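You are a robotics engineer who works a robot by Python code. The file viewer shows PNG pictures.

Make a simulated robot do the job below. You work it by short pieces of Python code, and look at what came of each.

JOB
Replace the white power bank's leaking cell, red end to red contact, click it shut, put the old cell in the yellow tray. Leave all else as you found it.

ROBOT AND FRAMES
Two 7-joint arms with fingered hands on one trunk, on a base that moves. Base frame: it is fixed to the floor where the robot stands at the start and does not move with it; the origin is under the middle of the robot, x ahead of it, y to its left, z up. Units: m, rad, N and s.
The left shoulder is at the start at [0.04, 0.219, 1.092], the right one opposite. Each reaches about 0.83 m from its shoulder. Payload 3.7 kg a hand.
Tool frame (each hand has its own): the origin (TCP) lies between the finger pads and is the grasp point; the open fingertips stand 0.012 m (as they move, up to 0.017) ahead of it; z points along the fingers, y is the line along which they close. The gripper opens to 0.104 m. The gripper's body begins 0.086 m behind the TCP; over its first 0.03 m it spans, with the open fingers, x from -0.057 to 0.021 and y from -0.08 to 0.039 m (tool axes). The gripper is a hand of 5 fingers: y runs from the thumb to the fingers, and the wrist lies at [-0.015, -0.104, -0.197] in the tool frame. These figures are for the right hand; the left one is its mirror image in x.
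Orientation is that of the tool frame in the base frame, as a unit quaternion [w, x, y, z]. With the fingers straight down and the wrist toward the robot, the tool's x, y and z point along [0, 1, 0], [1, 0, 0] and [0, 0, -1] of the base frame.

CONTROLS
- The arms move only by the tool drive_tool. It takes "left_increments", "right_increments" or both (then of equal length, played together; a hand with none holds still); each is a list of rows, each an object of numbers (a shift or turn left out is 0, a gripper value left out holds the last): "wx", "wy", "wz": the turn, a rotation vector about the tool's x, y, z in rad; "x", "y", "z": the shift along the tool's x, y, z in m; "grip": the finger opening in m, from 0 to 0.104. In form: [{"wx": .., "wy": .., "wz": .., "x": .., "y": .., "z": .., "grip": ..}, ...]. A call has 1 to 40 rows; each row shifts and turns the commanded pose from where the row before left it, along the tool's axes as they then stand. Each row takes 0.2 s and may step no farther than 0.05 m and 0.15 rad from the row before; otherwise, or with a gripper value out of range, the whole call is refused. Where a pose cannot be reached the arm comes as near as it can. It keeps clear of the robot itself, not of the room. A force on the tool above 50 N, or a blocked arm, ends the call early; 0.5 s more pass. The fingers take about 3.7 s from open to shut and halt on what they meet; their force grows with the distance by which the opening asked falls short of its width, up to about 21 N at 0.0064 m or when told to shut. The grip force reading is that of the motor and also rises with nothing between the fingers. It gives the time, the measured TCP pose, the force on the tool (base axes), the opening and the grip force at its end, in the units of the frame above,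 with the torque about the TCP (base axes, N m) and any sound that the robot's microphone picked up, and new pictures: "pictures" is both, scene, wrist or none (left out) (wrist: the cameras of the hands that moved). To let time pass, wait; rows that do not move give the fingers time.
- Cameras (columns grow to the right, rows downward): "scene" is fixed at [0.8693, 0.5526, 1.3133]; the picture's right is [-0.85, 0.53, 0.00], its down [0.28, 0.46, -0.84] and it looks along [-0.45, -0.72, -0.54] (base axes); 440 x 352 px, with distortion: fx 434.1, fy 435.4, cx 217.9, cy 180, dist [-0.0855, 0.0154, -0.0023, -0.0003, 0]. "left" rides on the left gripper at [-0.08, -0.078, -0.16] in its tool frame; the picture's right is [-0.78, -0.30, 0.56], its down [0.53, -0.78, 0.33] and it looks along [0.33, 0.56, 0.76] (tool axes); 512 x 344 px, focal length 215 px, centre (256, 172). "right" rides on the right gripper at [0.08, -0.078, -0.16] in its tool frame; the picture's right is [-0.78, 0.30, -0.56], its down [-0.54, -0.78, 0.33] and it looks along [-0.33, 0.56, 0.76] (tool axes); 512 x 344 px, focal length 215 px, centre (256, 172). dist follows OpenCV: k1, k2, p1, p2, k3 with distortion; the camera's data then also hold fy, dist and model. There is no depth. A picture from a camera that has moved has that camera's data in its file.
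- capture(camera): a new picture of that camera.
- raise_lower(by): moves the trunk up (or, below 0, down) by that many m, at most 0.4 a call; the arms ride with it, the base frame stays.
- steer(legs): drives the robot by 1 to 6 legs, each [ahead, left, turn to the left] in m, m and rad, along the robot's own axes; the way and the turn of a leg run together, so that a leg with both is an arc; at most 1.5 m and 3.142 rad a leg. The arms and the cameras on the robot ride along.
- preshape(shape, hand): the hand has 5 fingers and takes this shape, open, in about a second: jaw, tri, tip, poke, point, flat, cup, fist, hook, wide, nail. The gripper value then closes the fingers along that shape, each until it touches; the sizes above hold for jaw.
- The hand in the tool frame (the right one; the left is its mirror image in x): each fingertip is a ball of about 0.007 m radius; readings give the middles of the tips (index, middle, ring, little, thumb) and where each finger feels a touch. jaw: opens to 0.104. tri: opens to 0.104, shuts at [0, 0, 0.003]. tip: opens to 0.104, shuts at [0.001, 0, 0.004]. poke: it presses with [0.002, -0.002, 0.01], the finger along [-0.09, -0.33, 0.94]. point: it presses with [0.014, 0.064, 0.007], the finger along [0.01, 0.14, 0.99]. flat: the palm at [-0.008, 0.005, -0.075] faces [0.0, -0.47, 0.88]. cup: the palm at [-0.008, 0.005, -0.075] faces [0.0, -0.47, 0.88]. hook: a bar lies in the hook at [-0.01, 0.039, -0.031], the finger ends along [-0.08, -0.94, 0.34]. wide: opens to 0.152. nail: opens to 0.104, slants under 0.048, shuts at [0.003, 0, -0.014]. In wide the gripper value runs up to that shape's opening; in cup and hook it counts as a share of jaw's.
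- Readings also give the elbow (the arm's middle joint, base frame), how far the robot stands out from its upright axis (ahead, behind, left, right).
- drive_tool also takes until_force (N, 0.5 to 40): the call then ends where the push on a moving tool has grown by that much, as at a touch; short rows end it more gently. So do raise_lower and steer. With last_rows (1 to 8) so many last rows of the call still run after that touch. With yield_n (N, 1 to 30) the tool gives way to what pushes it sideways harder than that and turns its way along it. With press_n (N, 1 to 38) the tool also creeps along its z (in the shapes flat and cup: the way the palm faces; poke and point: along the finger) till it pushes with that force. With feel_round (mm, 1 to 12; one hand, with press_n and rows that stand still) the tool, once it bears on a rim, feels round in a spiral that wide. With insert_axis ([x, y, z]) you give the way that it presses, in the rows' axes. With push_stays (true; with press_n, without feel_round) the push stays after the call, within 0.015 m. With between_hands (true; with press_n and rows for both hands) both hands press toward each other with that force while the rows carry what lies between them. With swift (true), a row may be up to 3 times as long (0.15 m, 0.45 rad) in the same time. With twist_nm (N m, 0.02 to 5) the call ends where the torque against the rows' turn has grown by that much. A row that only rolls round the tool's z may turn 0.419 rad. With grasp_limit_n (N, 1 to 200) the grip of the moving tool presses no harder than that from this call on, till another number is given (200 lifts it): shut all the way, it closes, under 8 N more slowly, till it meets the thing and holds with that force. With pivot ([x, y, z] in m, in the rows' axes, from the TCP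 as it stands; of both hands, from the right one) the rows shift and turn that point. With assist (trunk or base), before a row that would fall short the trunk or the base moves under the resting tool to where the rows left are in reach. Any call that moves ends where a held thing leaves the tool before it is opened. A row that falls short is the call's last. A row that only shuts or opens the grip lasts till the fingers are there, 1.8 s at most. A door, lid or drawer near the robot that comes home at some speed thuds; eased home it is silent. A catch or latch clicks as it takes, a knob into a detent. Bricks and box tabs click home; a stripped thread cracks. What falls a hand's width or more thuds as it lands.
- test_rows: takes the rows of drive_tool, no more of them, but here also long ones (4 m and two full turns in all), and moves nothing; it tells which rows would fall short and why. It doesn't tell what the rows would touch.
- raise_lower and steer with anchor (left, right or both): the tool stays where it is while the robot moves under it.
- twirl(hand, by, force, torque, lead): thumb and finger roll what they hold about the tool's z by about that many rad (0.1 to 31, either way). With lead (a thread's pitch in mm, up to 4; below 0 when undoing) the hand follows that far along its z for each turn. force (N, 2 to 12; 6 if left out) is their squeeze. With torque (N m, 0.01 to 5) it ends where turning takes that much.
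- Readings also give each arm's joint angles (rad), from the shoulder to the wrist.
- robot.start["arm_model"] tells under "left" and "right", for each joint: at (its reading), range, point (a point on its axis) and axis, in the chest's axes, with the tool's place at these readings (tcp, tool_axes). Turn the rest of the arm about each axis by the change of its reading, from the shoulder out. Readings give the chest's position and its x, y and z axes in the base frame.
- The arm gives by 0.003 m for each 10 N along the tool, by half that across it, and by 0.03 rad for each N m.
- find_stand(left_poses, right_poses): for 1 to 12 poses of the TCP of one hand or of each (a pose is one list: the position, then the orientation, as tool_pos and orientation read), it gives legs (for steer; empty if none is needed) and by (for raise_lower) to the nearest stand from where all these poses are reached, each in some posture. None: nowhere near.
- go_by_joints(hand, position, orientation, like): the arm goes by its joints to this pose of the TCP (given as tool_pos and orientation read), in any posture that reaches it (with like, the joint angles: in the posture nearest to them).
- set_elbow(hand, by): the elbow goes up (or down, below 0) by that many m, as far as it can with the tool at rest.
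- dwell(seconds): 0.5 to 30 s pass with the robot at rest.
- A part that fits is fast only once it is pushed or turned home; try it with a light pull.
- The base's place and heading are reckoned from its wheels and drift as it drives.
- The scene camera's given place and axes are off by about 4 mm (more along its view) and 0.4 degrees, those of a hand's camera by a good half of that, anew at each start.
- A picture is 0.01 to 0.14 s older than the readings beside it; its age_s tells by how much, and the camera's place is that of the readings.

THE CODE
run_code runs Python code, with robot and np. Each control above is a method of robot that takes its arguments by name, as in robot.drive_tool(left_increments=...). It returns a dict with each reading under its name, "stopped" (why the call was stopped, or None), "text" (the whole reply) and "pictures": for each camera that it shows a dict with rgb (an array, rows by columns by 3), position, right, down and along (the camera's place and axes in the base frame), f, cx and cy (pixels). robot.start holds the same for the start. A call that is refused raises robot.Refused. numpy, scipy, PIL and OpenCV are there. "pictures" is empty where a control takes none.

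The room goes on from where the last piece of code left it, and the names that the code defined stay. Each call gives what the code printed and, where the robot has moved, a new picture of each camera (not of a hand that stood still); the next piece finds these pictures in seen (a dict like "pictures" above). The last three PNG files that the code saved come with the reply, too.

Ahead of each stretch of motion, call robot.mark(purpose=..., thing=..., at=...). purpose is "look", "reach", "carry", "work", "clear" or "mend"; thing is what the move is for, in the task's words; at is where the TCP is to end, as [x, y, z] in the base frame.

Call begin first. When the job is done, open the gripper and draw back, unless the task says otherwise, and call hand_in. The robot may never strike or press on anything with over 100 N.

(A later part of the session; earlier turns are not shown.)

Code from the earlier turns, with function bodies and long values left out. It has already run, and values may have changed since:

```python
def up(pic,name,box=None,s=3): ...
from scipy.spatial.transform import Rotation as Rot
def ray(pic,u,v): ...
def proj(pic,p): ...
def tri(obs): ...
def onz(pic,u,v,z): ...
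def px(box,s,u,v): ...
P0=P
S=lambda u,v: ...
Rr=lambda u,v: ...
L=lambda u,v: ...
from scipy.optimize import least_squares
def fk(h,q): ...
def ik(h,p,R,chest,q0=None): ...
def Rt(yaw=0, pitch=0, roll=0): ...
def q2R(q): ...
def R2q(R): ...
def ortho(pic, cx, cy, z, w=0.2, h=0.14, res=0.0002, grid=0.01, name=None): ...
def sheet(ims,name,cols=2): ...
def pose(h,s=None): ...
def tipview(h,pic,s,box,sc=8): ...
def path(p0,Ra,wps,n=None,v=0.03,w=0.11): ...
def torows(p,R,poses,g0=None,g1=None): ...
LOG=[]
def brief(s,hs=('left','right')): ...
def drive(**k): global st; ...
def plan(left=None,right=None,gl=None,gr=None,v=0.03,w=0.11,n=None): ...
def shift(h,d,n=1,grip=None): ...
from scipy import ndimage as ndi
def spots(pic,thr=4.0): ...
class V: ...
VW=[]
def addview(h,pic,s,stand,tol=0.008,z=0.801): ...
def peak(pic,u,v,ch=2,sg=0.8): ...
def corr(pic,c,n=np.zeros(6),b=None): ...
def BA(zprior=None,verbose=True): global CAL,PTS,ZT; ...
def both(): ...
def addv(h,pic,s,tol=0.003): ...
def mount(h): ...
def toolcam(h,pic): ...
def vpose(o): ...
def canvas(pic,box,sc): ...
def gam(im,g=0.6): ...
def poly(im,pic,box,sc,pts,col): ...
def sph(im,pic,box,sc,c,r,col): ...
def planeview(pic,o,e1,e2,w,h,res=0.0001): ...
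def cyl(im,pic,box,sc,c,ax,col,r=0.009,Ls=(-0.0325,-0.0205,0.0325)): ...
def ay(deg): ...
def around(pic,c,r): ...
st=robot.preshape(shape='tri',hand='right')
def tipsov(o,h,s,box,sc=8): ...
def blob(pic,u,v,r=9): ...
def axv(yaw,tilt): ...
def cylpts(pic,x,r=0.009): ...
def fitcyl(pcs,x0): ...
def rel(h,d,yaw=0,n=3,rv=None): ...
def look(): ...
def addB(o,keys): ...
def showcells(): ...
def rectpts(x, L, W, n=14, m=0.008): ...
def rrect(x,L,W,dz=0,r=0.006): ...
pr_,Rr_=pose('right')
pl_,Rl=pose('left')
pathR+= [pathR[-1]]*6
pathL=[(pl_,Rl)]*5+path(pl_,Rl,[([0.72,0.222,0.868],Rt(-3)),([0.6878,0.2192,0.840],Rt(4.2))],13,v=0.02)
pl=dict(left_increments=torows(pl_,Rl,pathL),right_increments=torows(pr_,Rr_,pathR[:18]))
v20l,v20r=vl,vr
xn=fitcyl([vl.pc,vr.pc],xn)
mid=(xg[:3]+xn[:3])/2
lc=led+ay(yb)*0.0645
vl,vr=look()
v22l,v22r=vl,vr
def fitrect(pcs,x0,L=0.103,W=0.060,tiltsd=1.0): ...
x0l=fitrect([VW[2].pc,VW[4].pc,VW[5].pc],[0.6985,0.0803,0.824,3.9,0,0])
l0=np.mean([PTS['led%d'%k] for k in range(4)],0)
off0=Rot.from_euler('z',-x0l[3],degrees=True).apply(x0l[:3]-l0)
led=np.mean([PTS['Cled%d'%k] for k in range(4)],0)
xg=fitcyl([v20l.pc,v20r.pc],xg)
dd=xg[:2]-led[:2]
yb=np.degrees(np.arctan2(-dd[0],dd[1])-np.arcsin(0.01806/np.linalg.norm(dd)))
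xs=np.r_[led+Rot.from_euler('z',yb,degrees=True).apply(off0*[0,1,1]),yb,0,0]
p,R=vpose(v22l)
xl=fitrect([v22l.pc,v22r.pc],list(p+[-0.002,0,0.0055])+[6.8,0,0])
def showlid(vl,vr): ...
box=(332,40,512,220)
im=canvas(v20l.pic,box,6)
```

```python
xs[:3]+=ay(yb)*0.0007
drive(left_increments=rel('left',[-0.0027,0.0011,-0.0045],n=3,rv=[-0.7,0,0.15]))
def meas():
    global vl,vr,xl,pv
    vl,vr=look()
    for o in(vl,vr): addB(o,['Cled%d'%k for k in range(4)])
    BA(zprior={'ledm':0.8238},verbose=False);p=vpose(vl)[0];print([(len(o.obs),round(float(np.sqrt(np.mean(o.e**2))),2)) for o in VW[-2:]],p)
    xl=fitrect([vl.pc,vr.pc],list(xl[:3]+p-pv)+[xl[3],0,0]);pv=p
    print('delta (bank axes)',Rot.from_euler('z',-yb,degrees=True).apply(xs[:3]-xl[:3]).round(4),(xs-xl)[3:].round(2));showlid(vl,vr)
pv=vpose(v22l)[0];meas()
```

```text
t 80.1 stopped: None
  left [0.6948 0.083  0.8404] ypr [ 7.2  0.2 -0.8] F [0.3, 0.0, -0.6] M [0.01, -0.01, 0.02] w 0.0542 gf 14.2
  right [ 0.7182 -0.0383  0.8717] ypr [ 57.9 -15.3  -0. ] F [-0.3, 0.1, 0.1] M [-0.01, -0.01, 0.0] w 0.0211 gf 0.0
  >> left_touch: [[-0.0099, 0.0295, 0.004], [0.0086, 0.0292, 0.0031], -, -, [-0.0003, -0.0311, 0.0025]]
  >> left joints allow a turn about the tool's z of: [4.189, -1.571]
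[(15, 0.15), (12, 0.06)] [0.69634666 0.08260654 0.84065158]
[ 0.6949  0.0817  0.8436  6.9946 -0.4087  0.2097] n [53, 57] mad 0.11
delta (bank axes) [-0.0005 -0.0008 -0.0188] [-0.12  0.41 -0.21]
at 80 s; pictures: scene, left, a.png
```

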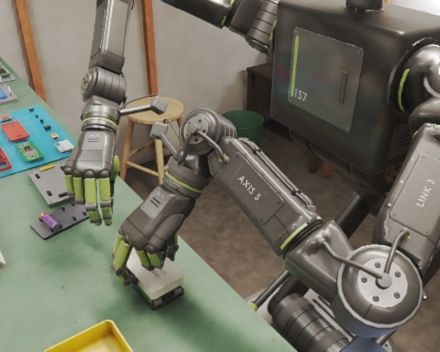

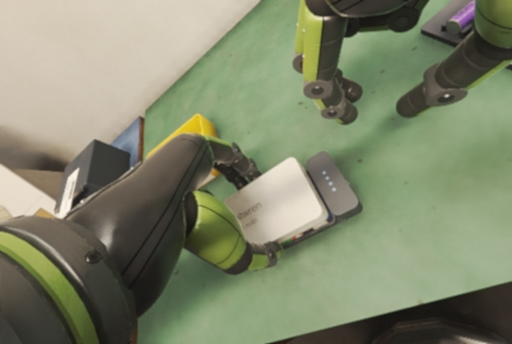

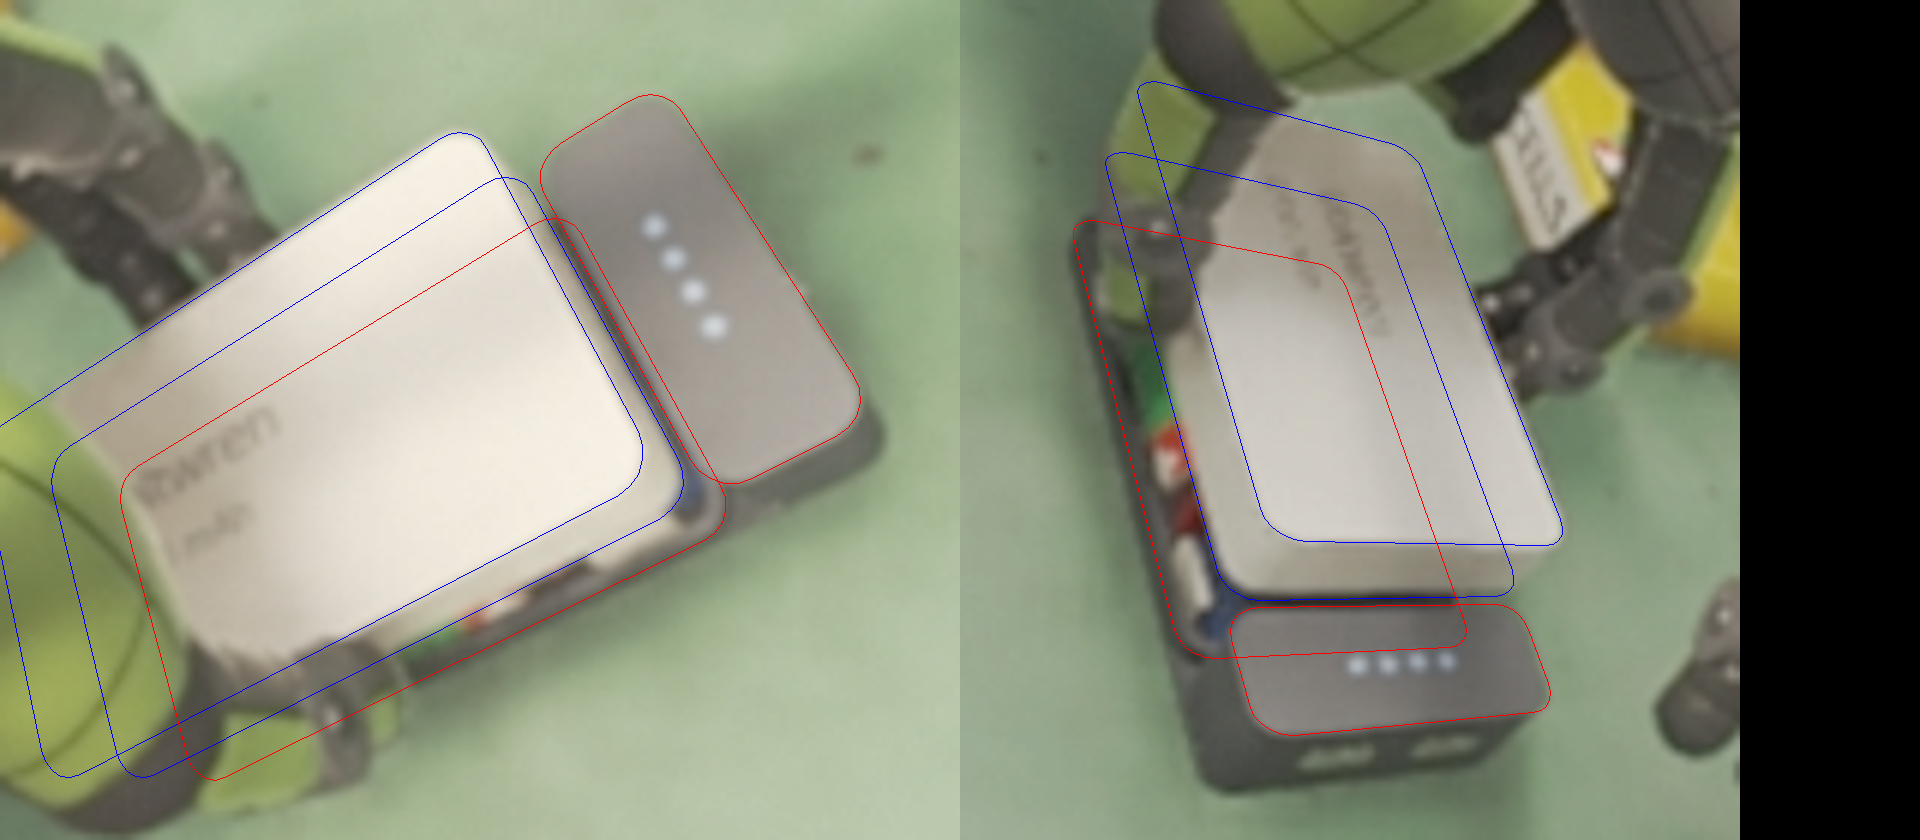

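```python
robot.mark(purpose='work',thing="white power bank's cover (click it shut)",at=[0.695,0.082,0.819])
drive(left_increments=shift('left',[0,0,-0.004],2)+shift('left',[-0.0003,-0.0007,-0.004],2)+shift('left',[0,0,-0.014],10),until_force=4)
meas()
```

```text
t 83.4 stopped: stopped in row 14 (left hand): the force on the tool changed by as much as was asked; the commanded pose now lies on the row's line, as far along as the tool got
  left [0.693  0.0809 0.8228] ypr [ 7.1  0.2 -0.5] F [-0.6, -1.2, 1.1] M [0.0, -0.04, -0.03] w 0.0533 gf 14.1
  right [ 0.7181 -0.0383  0.8717] ypr [ 57.9 -15.3  -0. ] F [0.4, 0.1, 0.0] M [0.0, -0.03, 0.0] w 0.0211 gf 0.1
  >> left_touch: [[-0.0095, 0.029, 0.0037], [0.0101, 0.0283, 0.0037], -, -, [-0.0003, -0.0305, 0.0032]]
  >> left joints allow a turn about the tool's z of: [4.189, -1.571]
  >> stopped in row 14 (left hand): the force on the tool changed by as much as was asked; the commanded pose now lies on the row's line, as far along as the tool got
[(18, 0.27), (12, 0.23)] [0.69551944 0.08144207 0.82270739]
[ 0.694   0.0806  0.8258  6.7998 -0.7978  0.3041] n [55, 56] mad 0.11
delta (bank axes) [ 0.0005  0.0002 -0.001 ] [ 0.08  0.8  -0.3 ]
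at 83 s; pictures: scene, left, a.png
```

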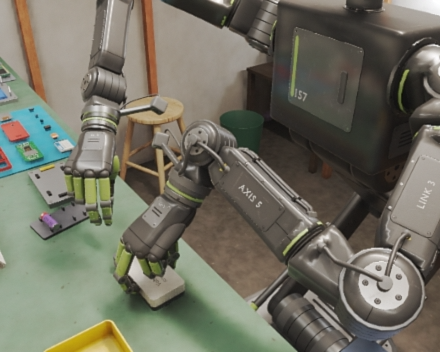

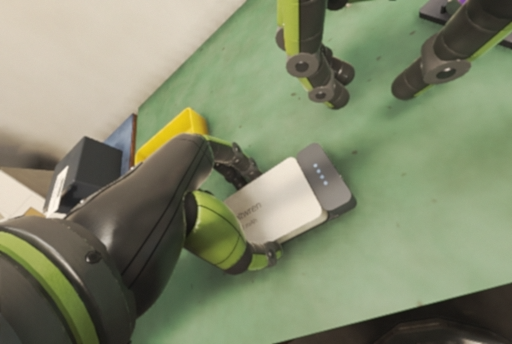

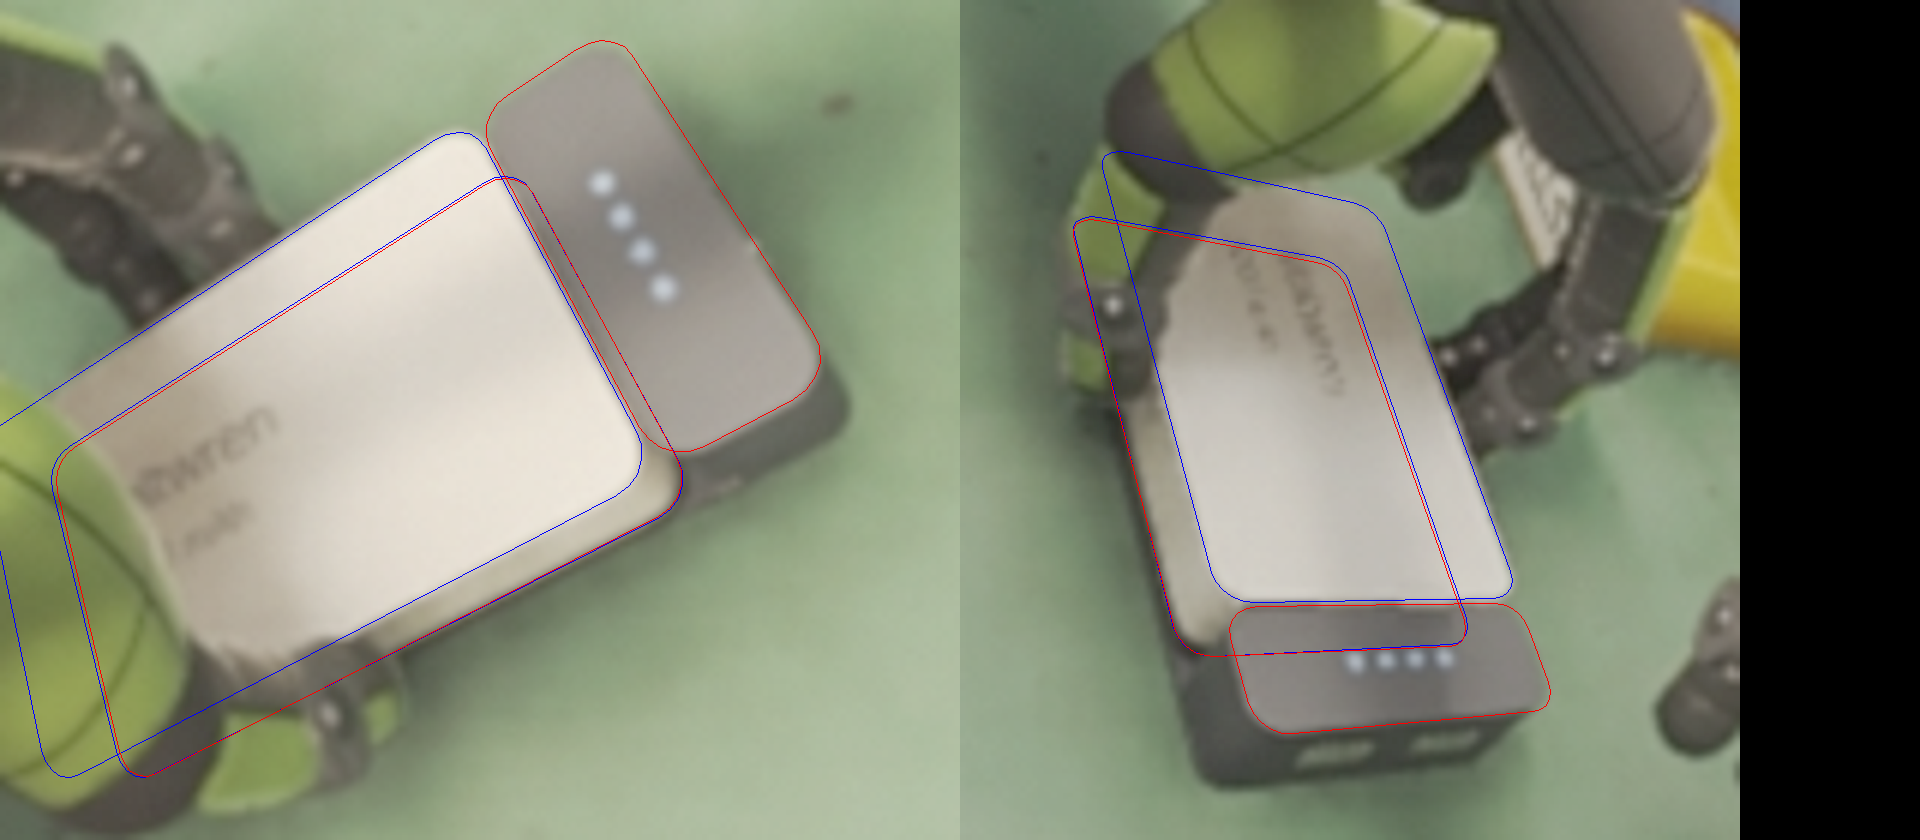

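```python
drive(left_increments=[{'z':0.001}]*8+[{},{}],until_force=16);print(st['left_fingertips'])
meas()
```

```text
t 85.6 stopped: None
  left [0.6957 0.0815 0.8222] ypr [ 7.  -0.3 -0.8] F [-1.9, 0.0, 13.1] M [-0.03, 0.01, 0.03] w 0.0536 gf 13.6
  right [ 0.7169 -0.0378  0.8704] ypr [ 57.9 -15.4   0. ] F [0.5, 0.8, -0.7] M [0.0, -0.01, 0.01] w 0.0211 gf 0.0
  >> left_mean force: [-2.24, 0.25, 13.54]
  >> left_touch: [[-0.0092, 0.0277, 0.0037], [0.0084, 0.0275, 0.003], -, -, [0.0011, -0.032, 0.0031]]
  >> right_mean force: [0.19, 0.07, -0.05]
  >> left joints allow a turn about the tool's z of: [4.189, -1.396]
[[-0.009, 0.0326, 0.0047], [0.0091, 0.0323, 0.0029], [0.0253, -0.0043, -0.0656], [0.0364, -0.0051, -0.0708], [0.0009, -0.0373, 0.0031]]
[(18, 0.22), (12, 0.19)] [0.69695164 0.08117097 0.82120615]
[ 0.6942  0.0803  0.826   6.5389 -0.729   0.001 ] n [55, 55] mad 0.1
delta (bank axes) [ 0.0002  0.0005 -0.0011] [ 0.34  0.73 -0.  ]
at 86 s; pictures: scene, a.png
```

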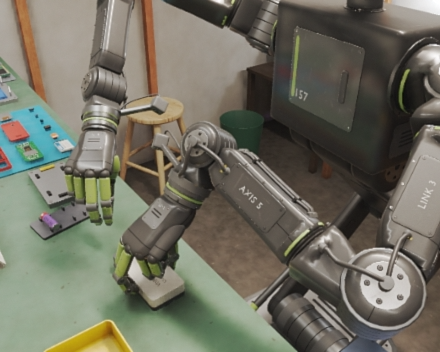

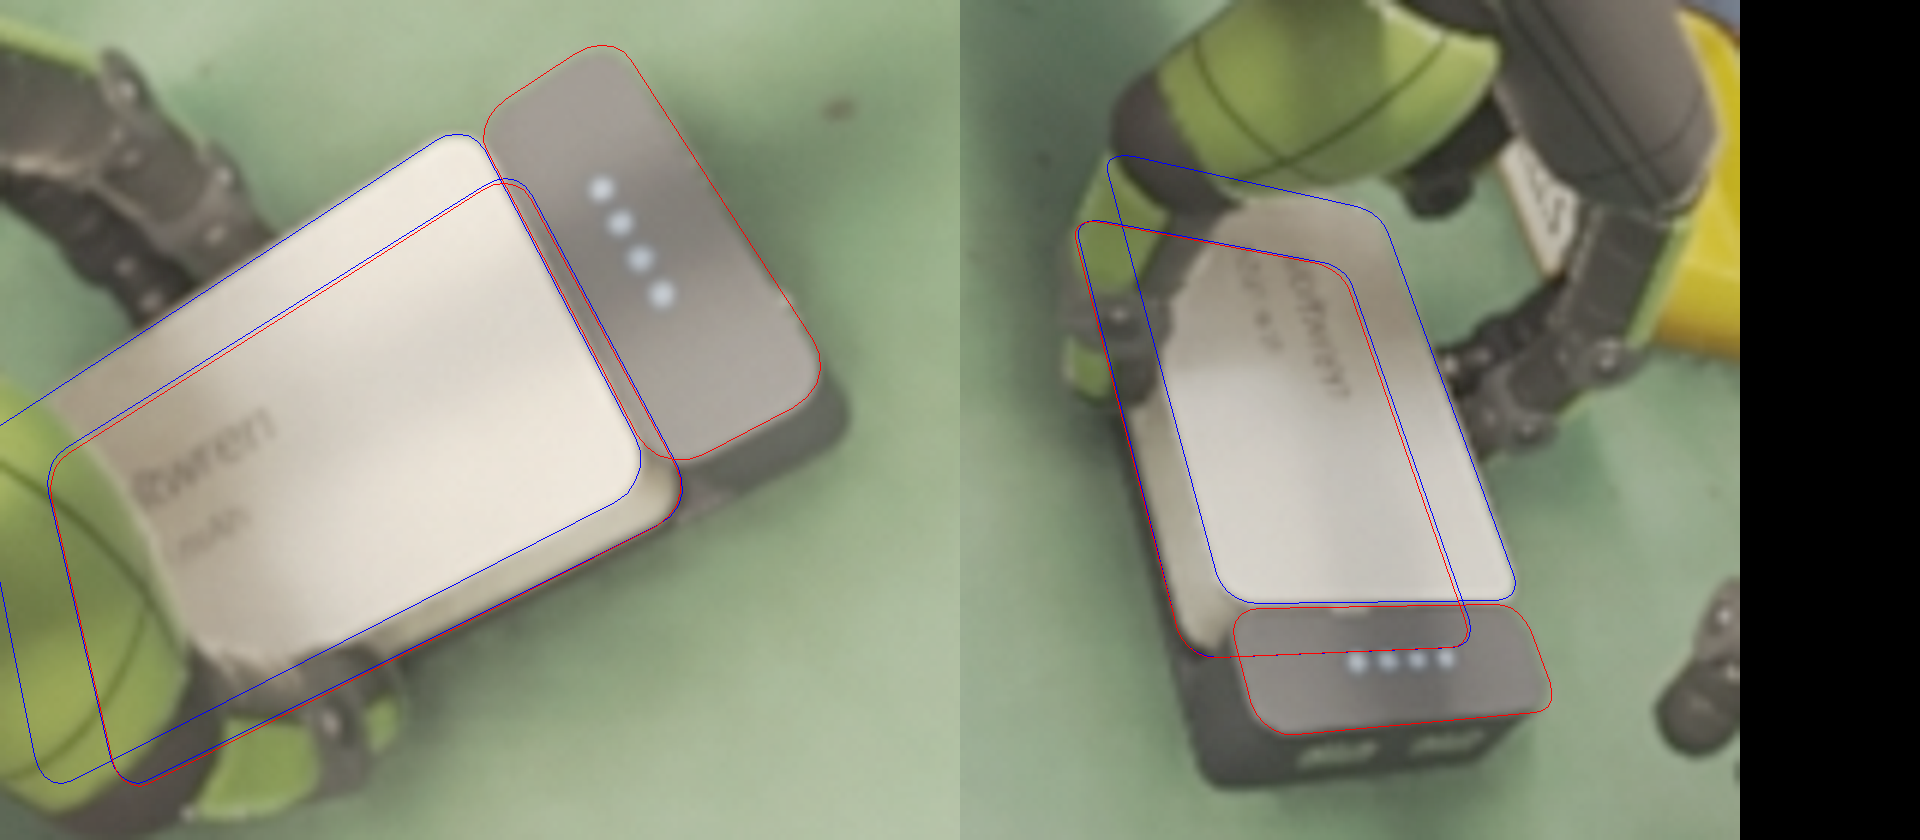

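```python
drive(left_increments=[{'grip':0.040}]+[{'z':0.001,'y':-0.0001}]*6+[{},{}],until_force=12,grasp_limit_n=20);print(st['left_fingertips'])
meas()
```

```text
t 87.6 stopped: None
  left [0.6936 0.0817 0.8189] ypr [ 6.9 -0.4 -0.8] F [-1.8, 1.0, 21.3] M [-0.01, 0.06, 0.02] w 0.0516 gf 19.4
  right [ 0.7165 -0.0376  0.8707] ypr [ 57.9 -15.5  -0.1] F [0.3, 0.2, -0.9] M [0.02, 0.01, -0.01] w 0.0211 gf 0.1
  >> left_mean force: [-1.16, 1.72, 20.63]
  >> left_touch: [[-0.009, 0.0279, 0.0042], [0.009, 0.0289, 0.003], -, -, [0.0009, -0.0303, 0.0029]]
  >> right_mean force: [-0.41, 0.2, -0.2]
  >> left joints allow a turn about the tool's z of: [4.014, -1.396]
  >> heard: snap
[[-0.009, 0.0326, 0.0047], [0.0091, 0.0323, 0.0029], [0.0253, -0.0043, -0.0656], [0.0364, -0.0051, -0.0708], [0.0015, -0.0362, 0.0029]]
[(17, 0.21), (10, 0.17)] [0.69669616 0.08112562 0.81913023]
[ 0.6941  0.0805  0.8247  6.378  -0.8308 -0.0343] n [55, 53] mad 0.1
delta (bank axes) [0.0004 0.0003 0.0001] [0.5  0.83 0.03]
at 88 s; pictures: scene, a.png
```

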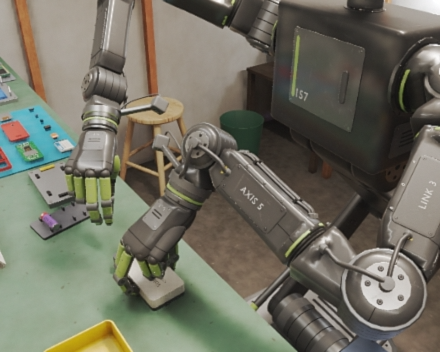

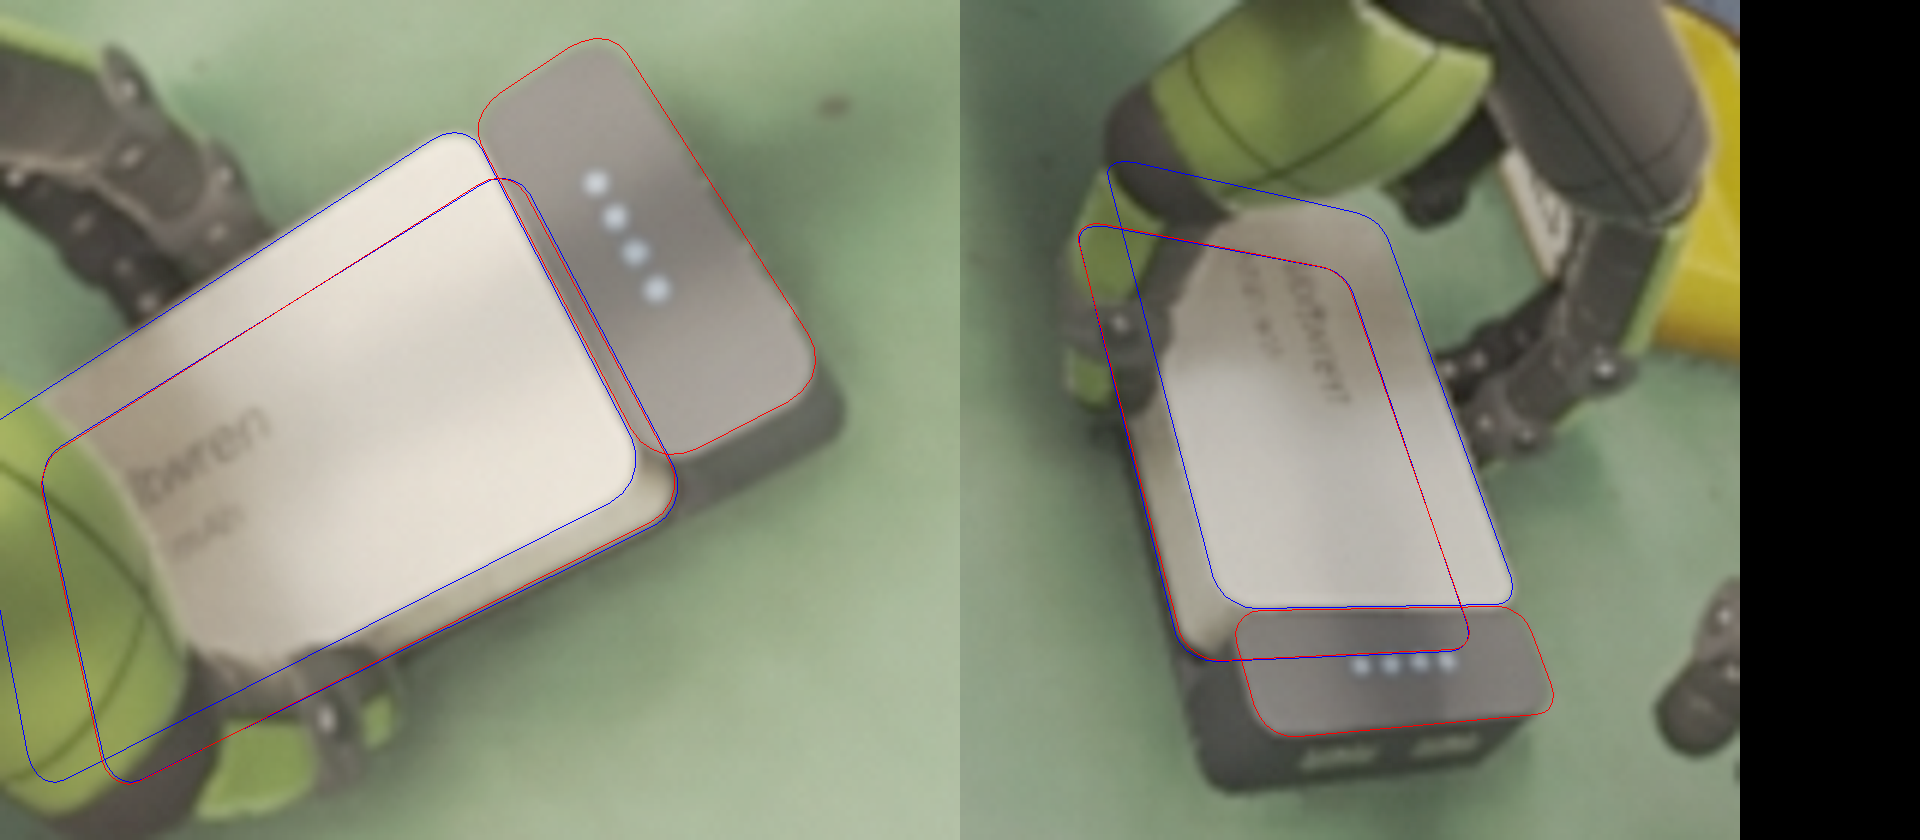

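```python
vA=vl;vB=vr
robot.mark(purpose='work',thing="white power bank's cover (light pull to check it)",at=[0.695,0.082,0.823])
drive(left_increments=[{'z':-0.003}]*3+[{'z':-0.0015}]*4+[{},{}])
a,b=both()
print('LEDs in left picture before/after',[(np.round(vA.obs['Cled%d'%k],1).tolist(),np.round(peak(a,*vA.obs['Cled%d'%k]),1).tolist()) for k in(0,3)])
sheet([gam(canvas(vB.pic,(125,75,255,215),6),.6),gam(canvas(b,(125,75,255,215),6),.6)],'a.png')
```

```text
t 89.6 stopped: None
  left [0.693  0.0818 0.8224] ypr [ 7.1  0.2 -0.5] F [-0.2, -0.4, -1.1] M [0.03, 0.0, -0.03] w 0.0511 gf 20.1
  right [ 0.718  -0.0376  0.8711] ypr [ 57.9 -15.3  -0. ] F [-0.2, 0.9, 0.2] M [0.03, 0.0, -0.01] w 0.0211 gf 0.1
  >> left_mean force: [-0.08, -0.26, -1.56]
  >> left_touch: [[-0.01, 0.0292, 0.0035], [0.0091, 0.0296, 0.003], -, -, [0.0014, -0.0303, 0.0028]]
  >> right_mean force: [0.08, 0.36, 0.12]
  >> left joints allow a turn about the tool's z of: [4.189, -1.571]
LEDs in left picture before/after [([324.0, 182.8], [325.1, 183.0]), ([313.8, 165.0], [314.9, 165.4])]
at 90 s; pictures: scene, left, a.png
```

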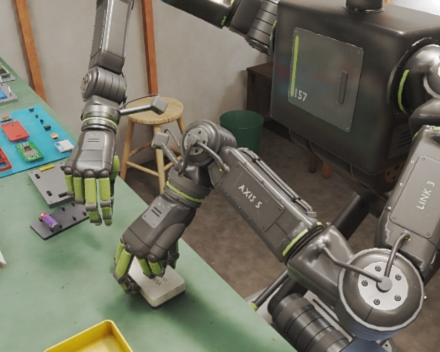

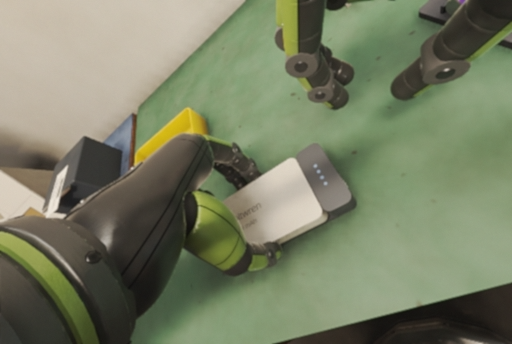

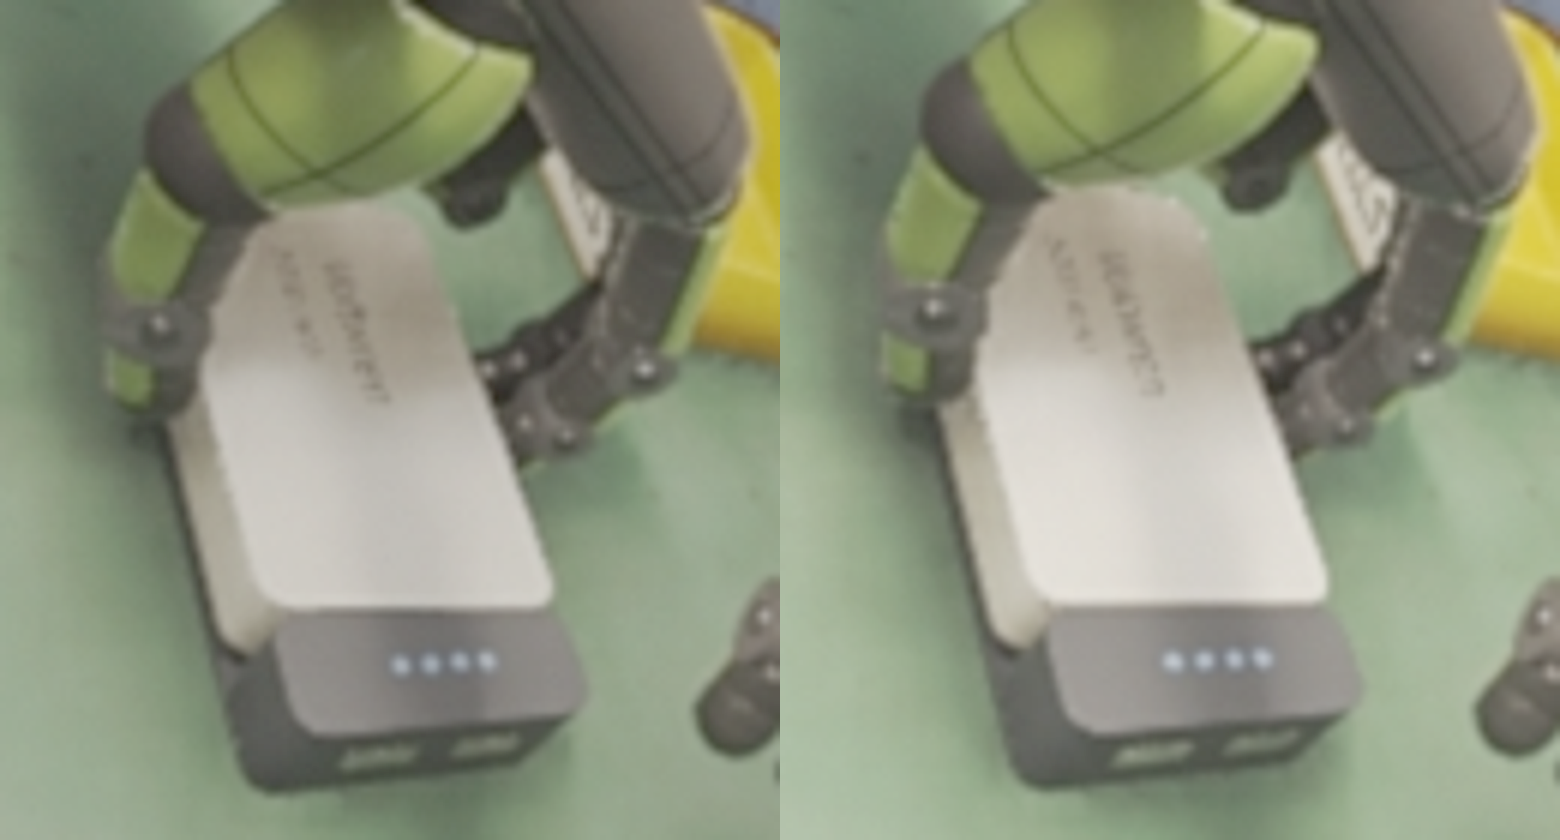

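```python
robot.mark(purpose='clear',thing="white power bank",at=[0.66,0.19,0.96])
drive(left_increments=[{'z':0.0015}]*2+[{'grip':0.076}])
p,R=pose('left')
drive(**plan(left=[(p+[0,0,0.04],R),([0.66,0.19,0.96],Rt(3))],right=[([0.68,-0.12,0.96],Rt(40,-10))],gl=0.085,gr=0.075,v=0.02))
a,b=both()
ortho(corr(a,CAL['left']),0.76,0.14,0.824,w=0.32,h=0.26,res=0.0003,grid=None,name='a.png')
sheet([canvas(P0['scene'],(0,90,220,352),4),canvas(robot.capture(camera='scene')['pictures']['scene'],(0,90,220,352),4)],'b.png')
print([(s['t'],l) for s in LOG for l in s['text'].split('\n') if l.startswith('heard')])
```

```text
t 91.3 stopped: None
  left [0.6935 0.081  0.8177] ypr [ 7.1  0.3 -0.6] F [0.1, 0.3, 0.7] M [0.02, 0.01, -0.02] w 0.0762 gf 0.1
  right [ 0.718  -0.0376  0.8709] ypr [ 57.9 -15.3  -0. ] F [0.5, -0.2, 0.2] M [0.0, 0.03, -0.01] w 0.0211 gf 0.1
  >> left joints allow a turn about the tool's z of: [4.189, -1.396]
t 95.1 stopped: None
  left [0.6576 0.1919 0.9644] ypr [ 2.9 -0.2 -0. ] F [0.0, 0.0, 0.3] M [-0.02, -0.03, 0.0] w 0.0839 gf 0.0
  right [ 0.6812 -0.1173  0.9576] ypr [ 40.3 -10.   -0.3] F [0.5, -0.2, -0.6] M [-0.02, 0.02, 0.01] w 0.0743 gf 0.1
  >> left joints allow a turn about the tool's z of: [4.014, -2.094]
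  >> right joints allow a turn about the tool's z of: [0.0, 0.0]
[(18.8, 'heard: pop'), (36.0, 'heard: pop'), (67.2, 'heard: snap'), (87.6, 'heard: snap')]
at 95 s; pictures: scene, right, left, a.png, b.png
```

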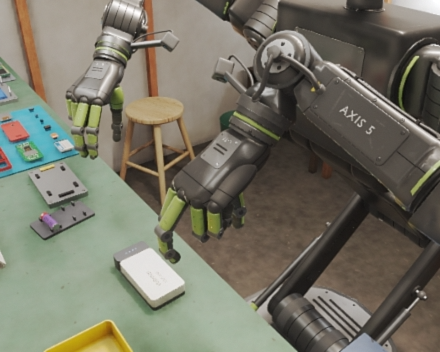

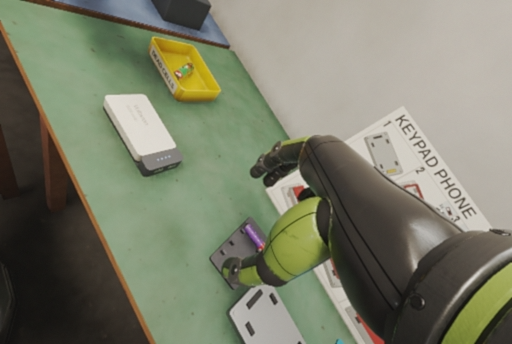

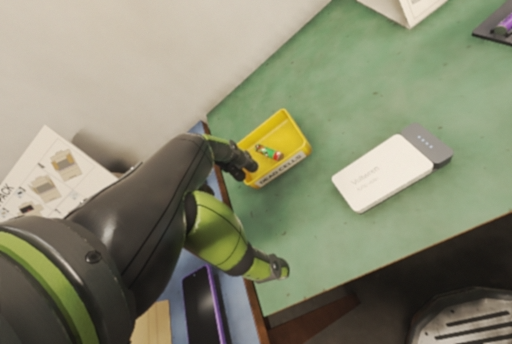

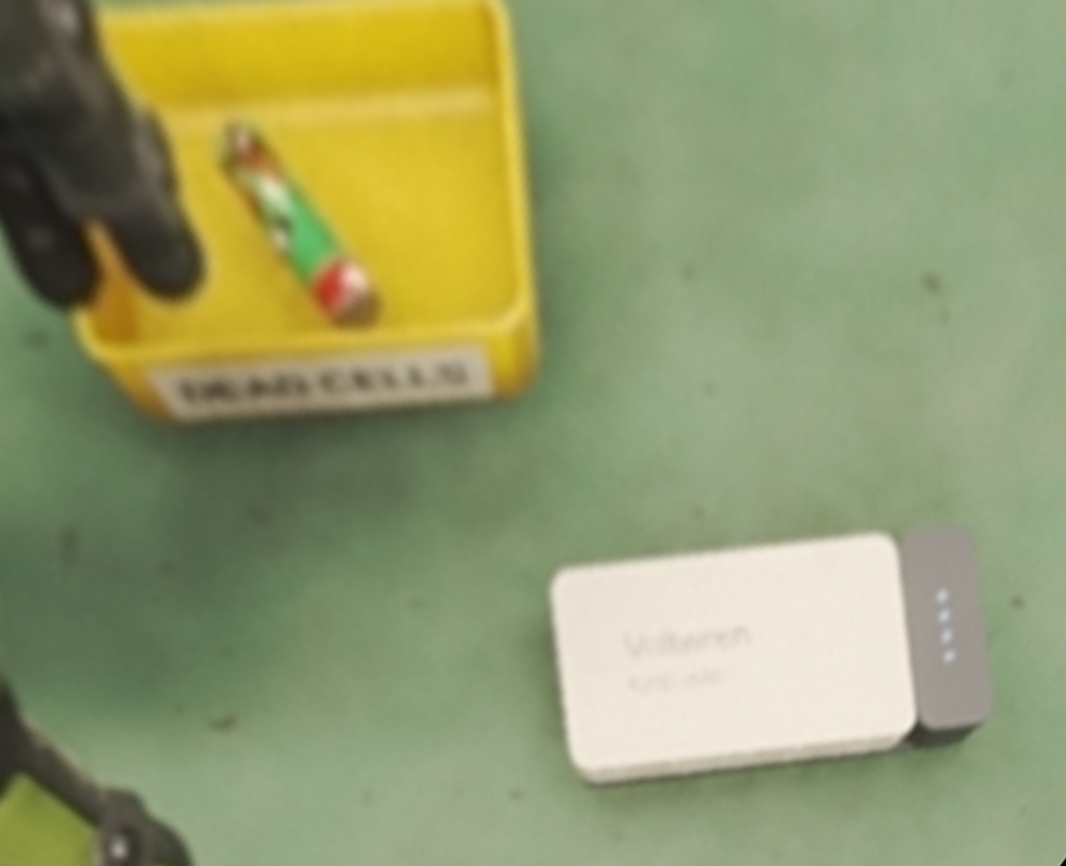

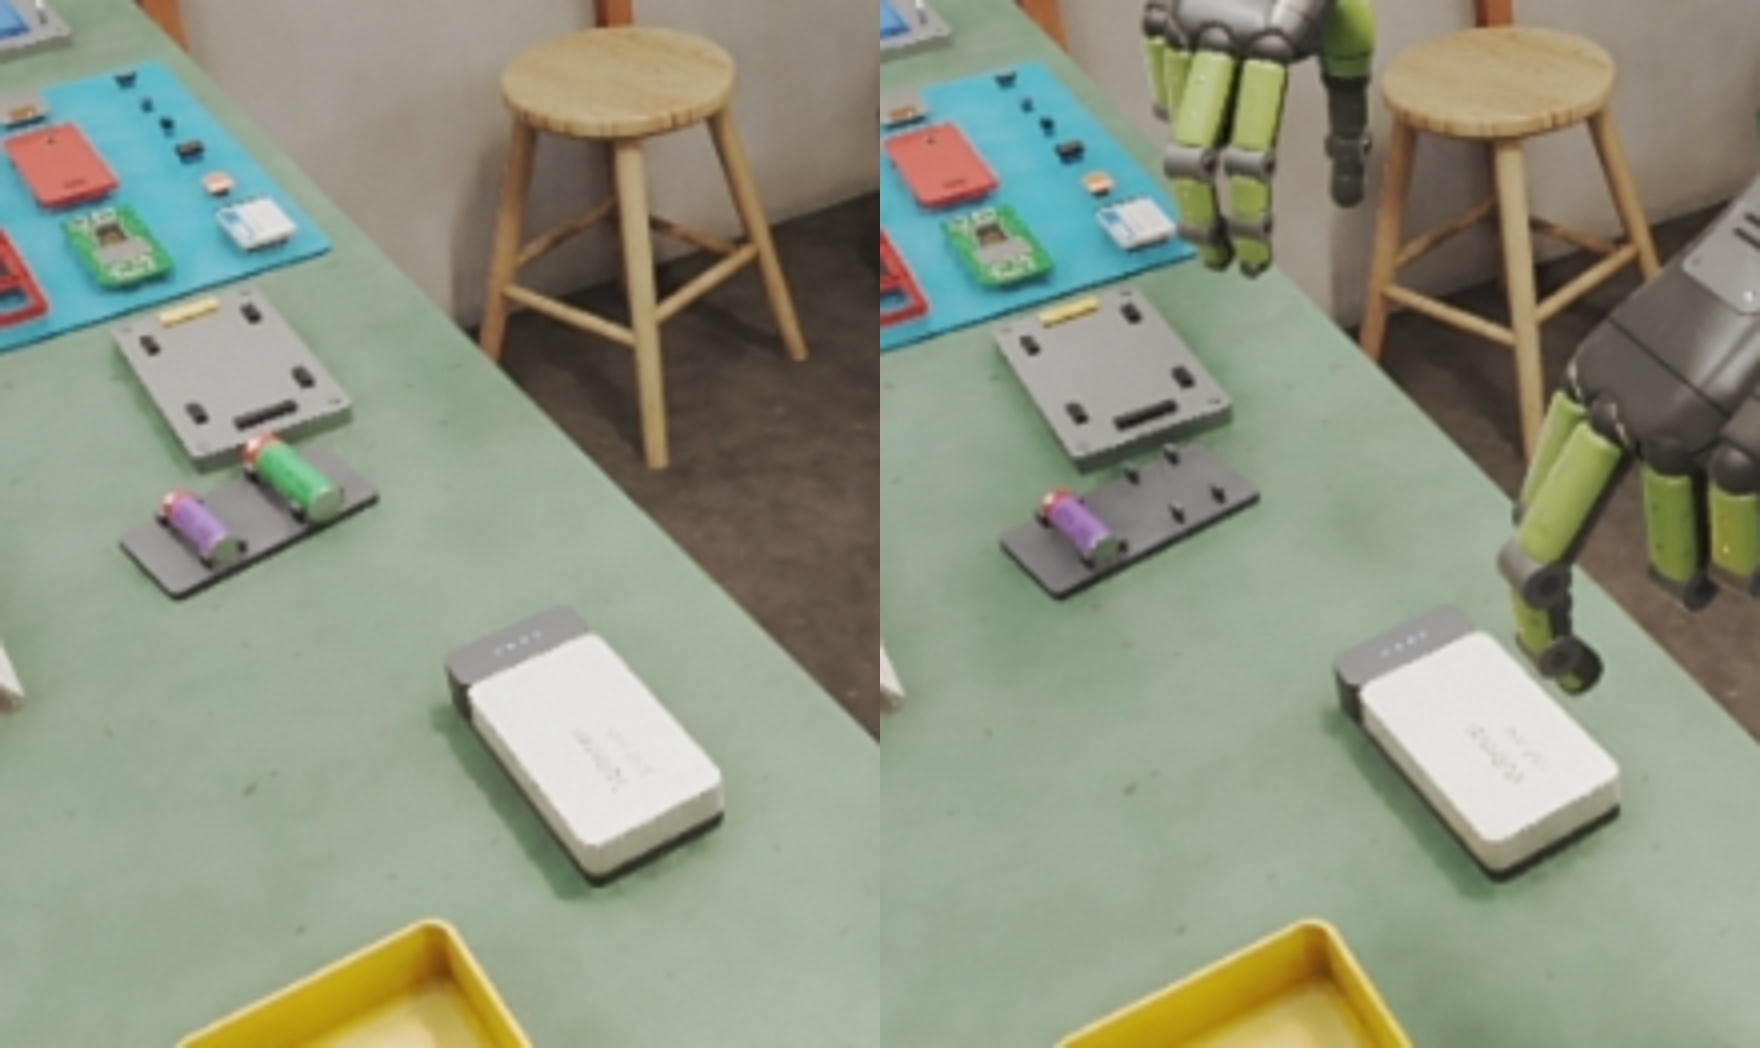

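Request:
hand_in()

```text
Handed in.
```

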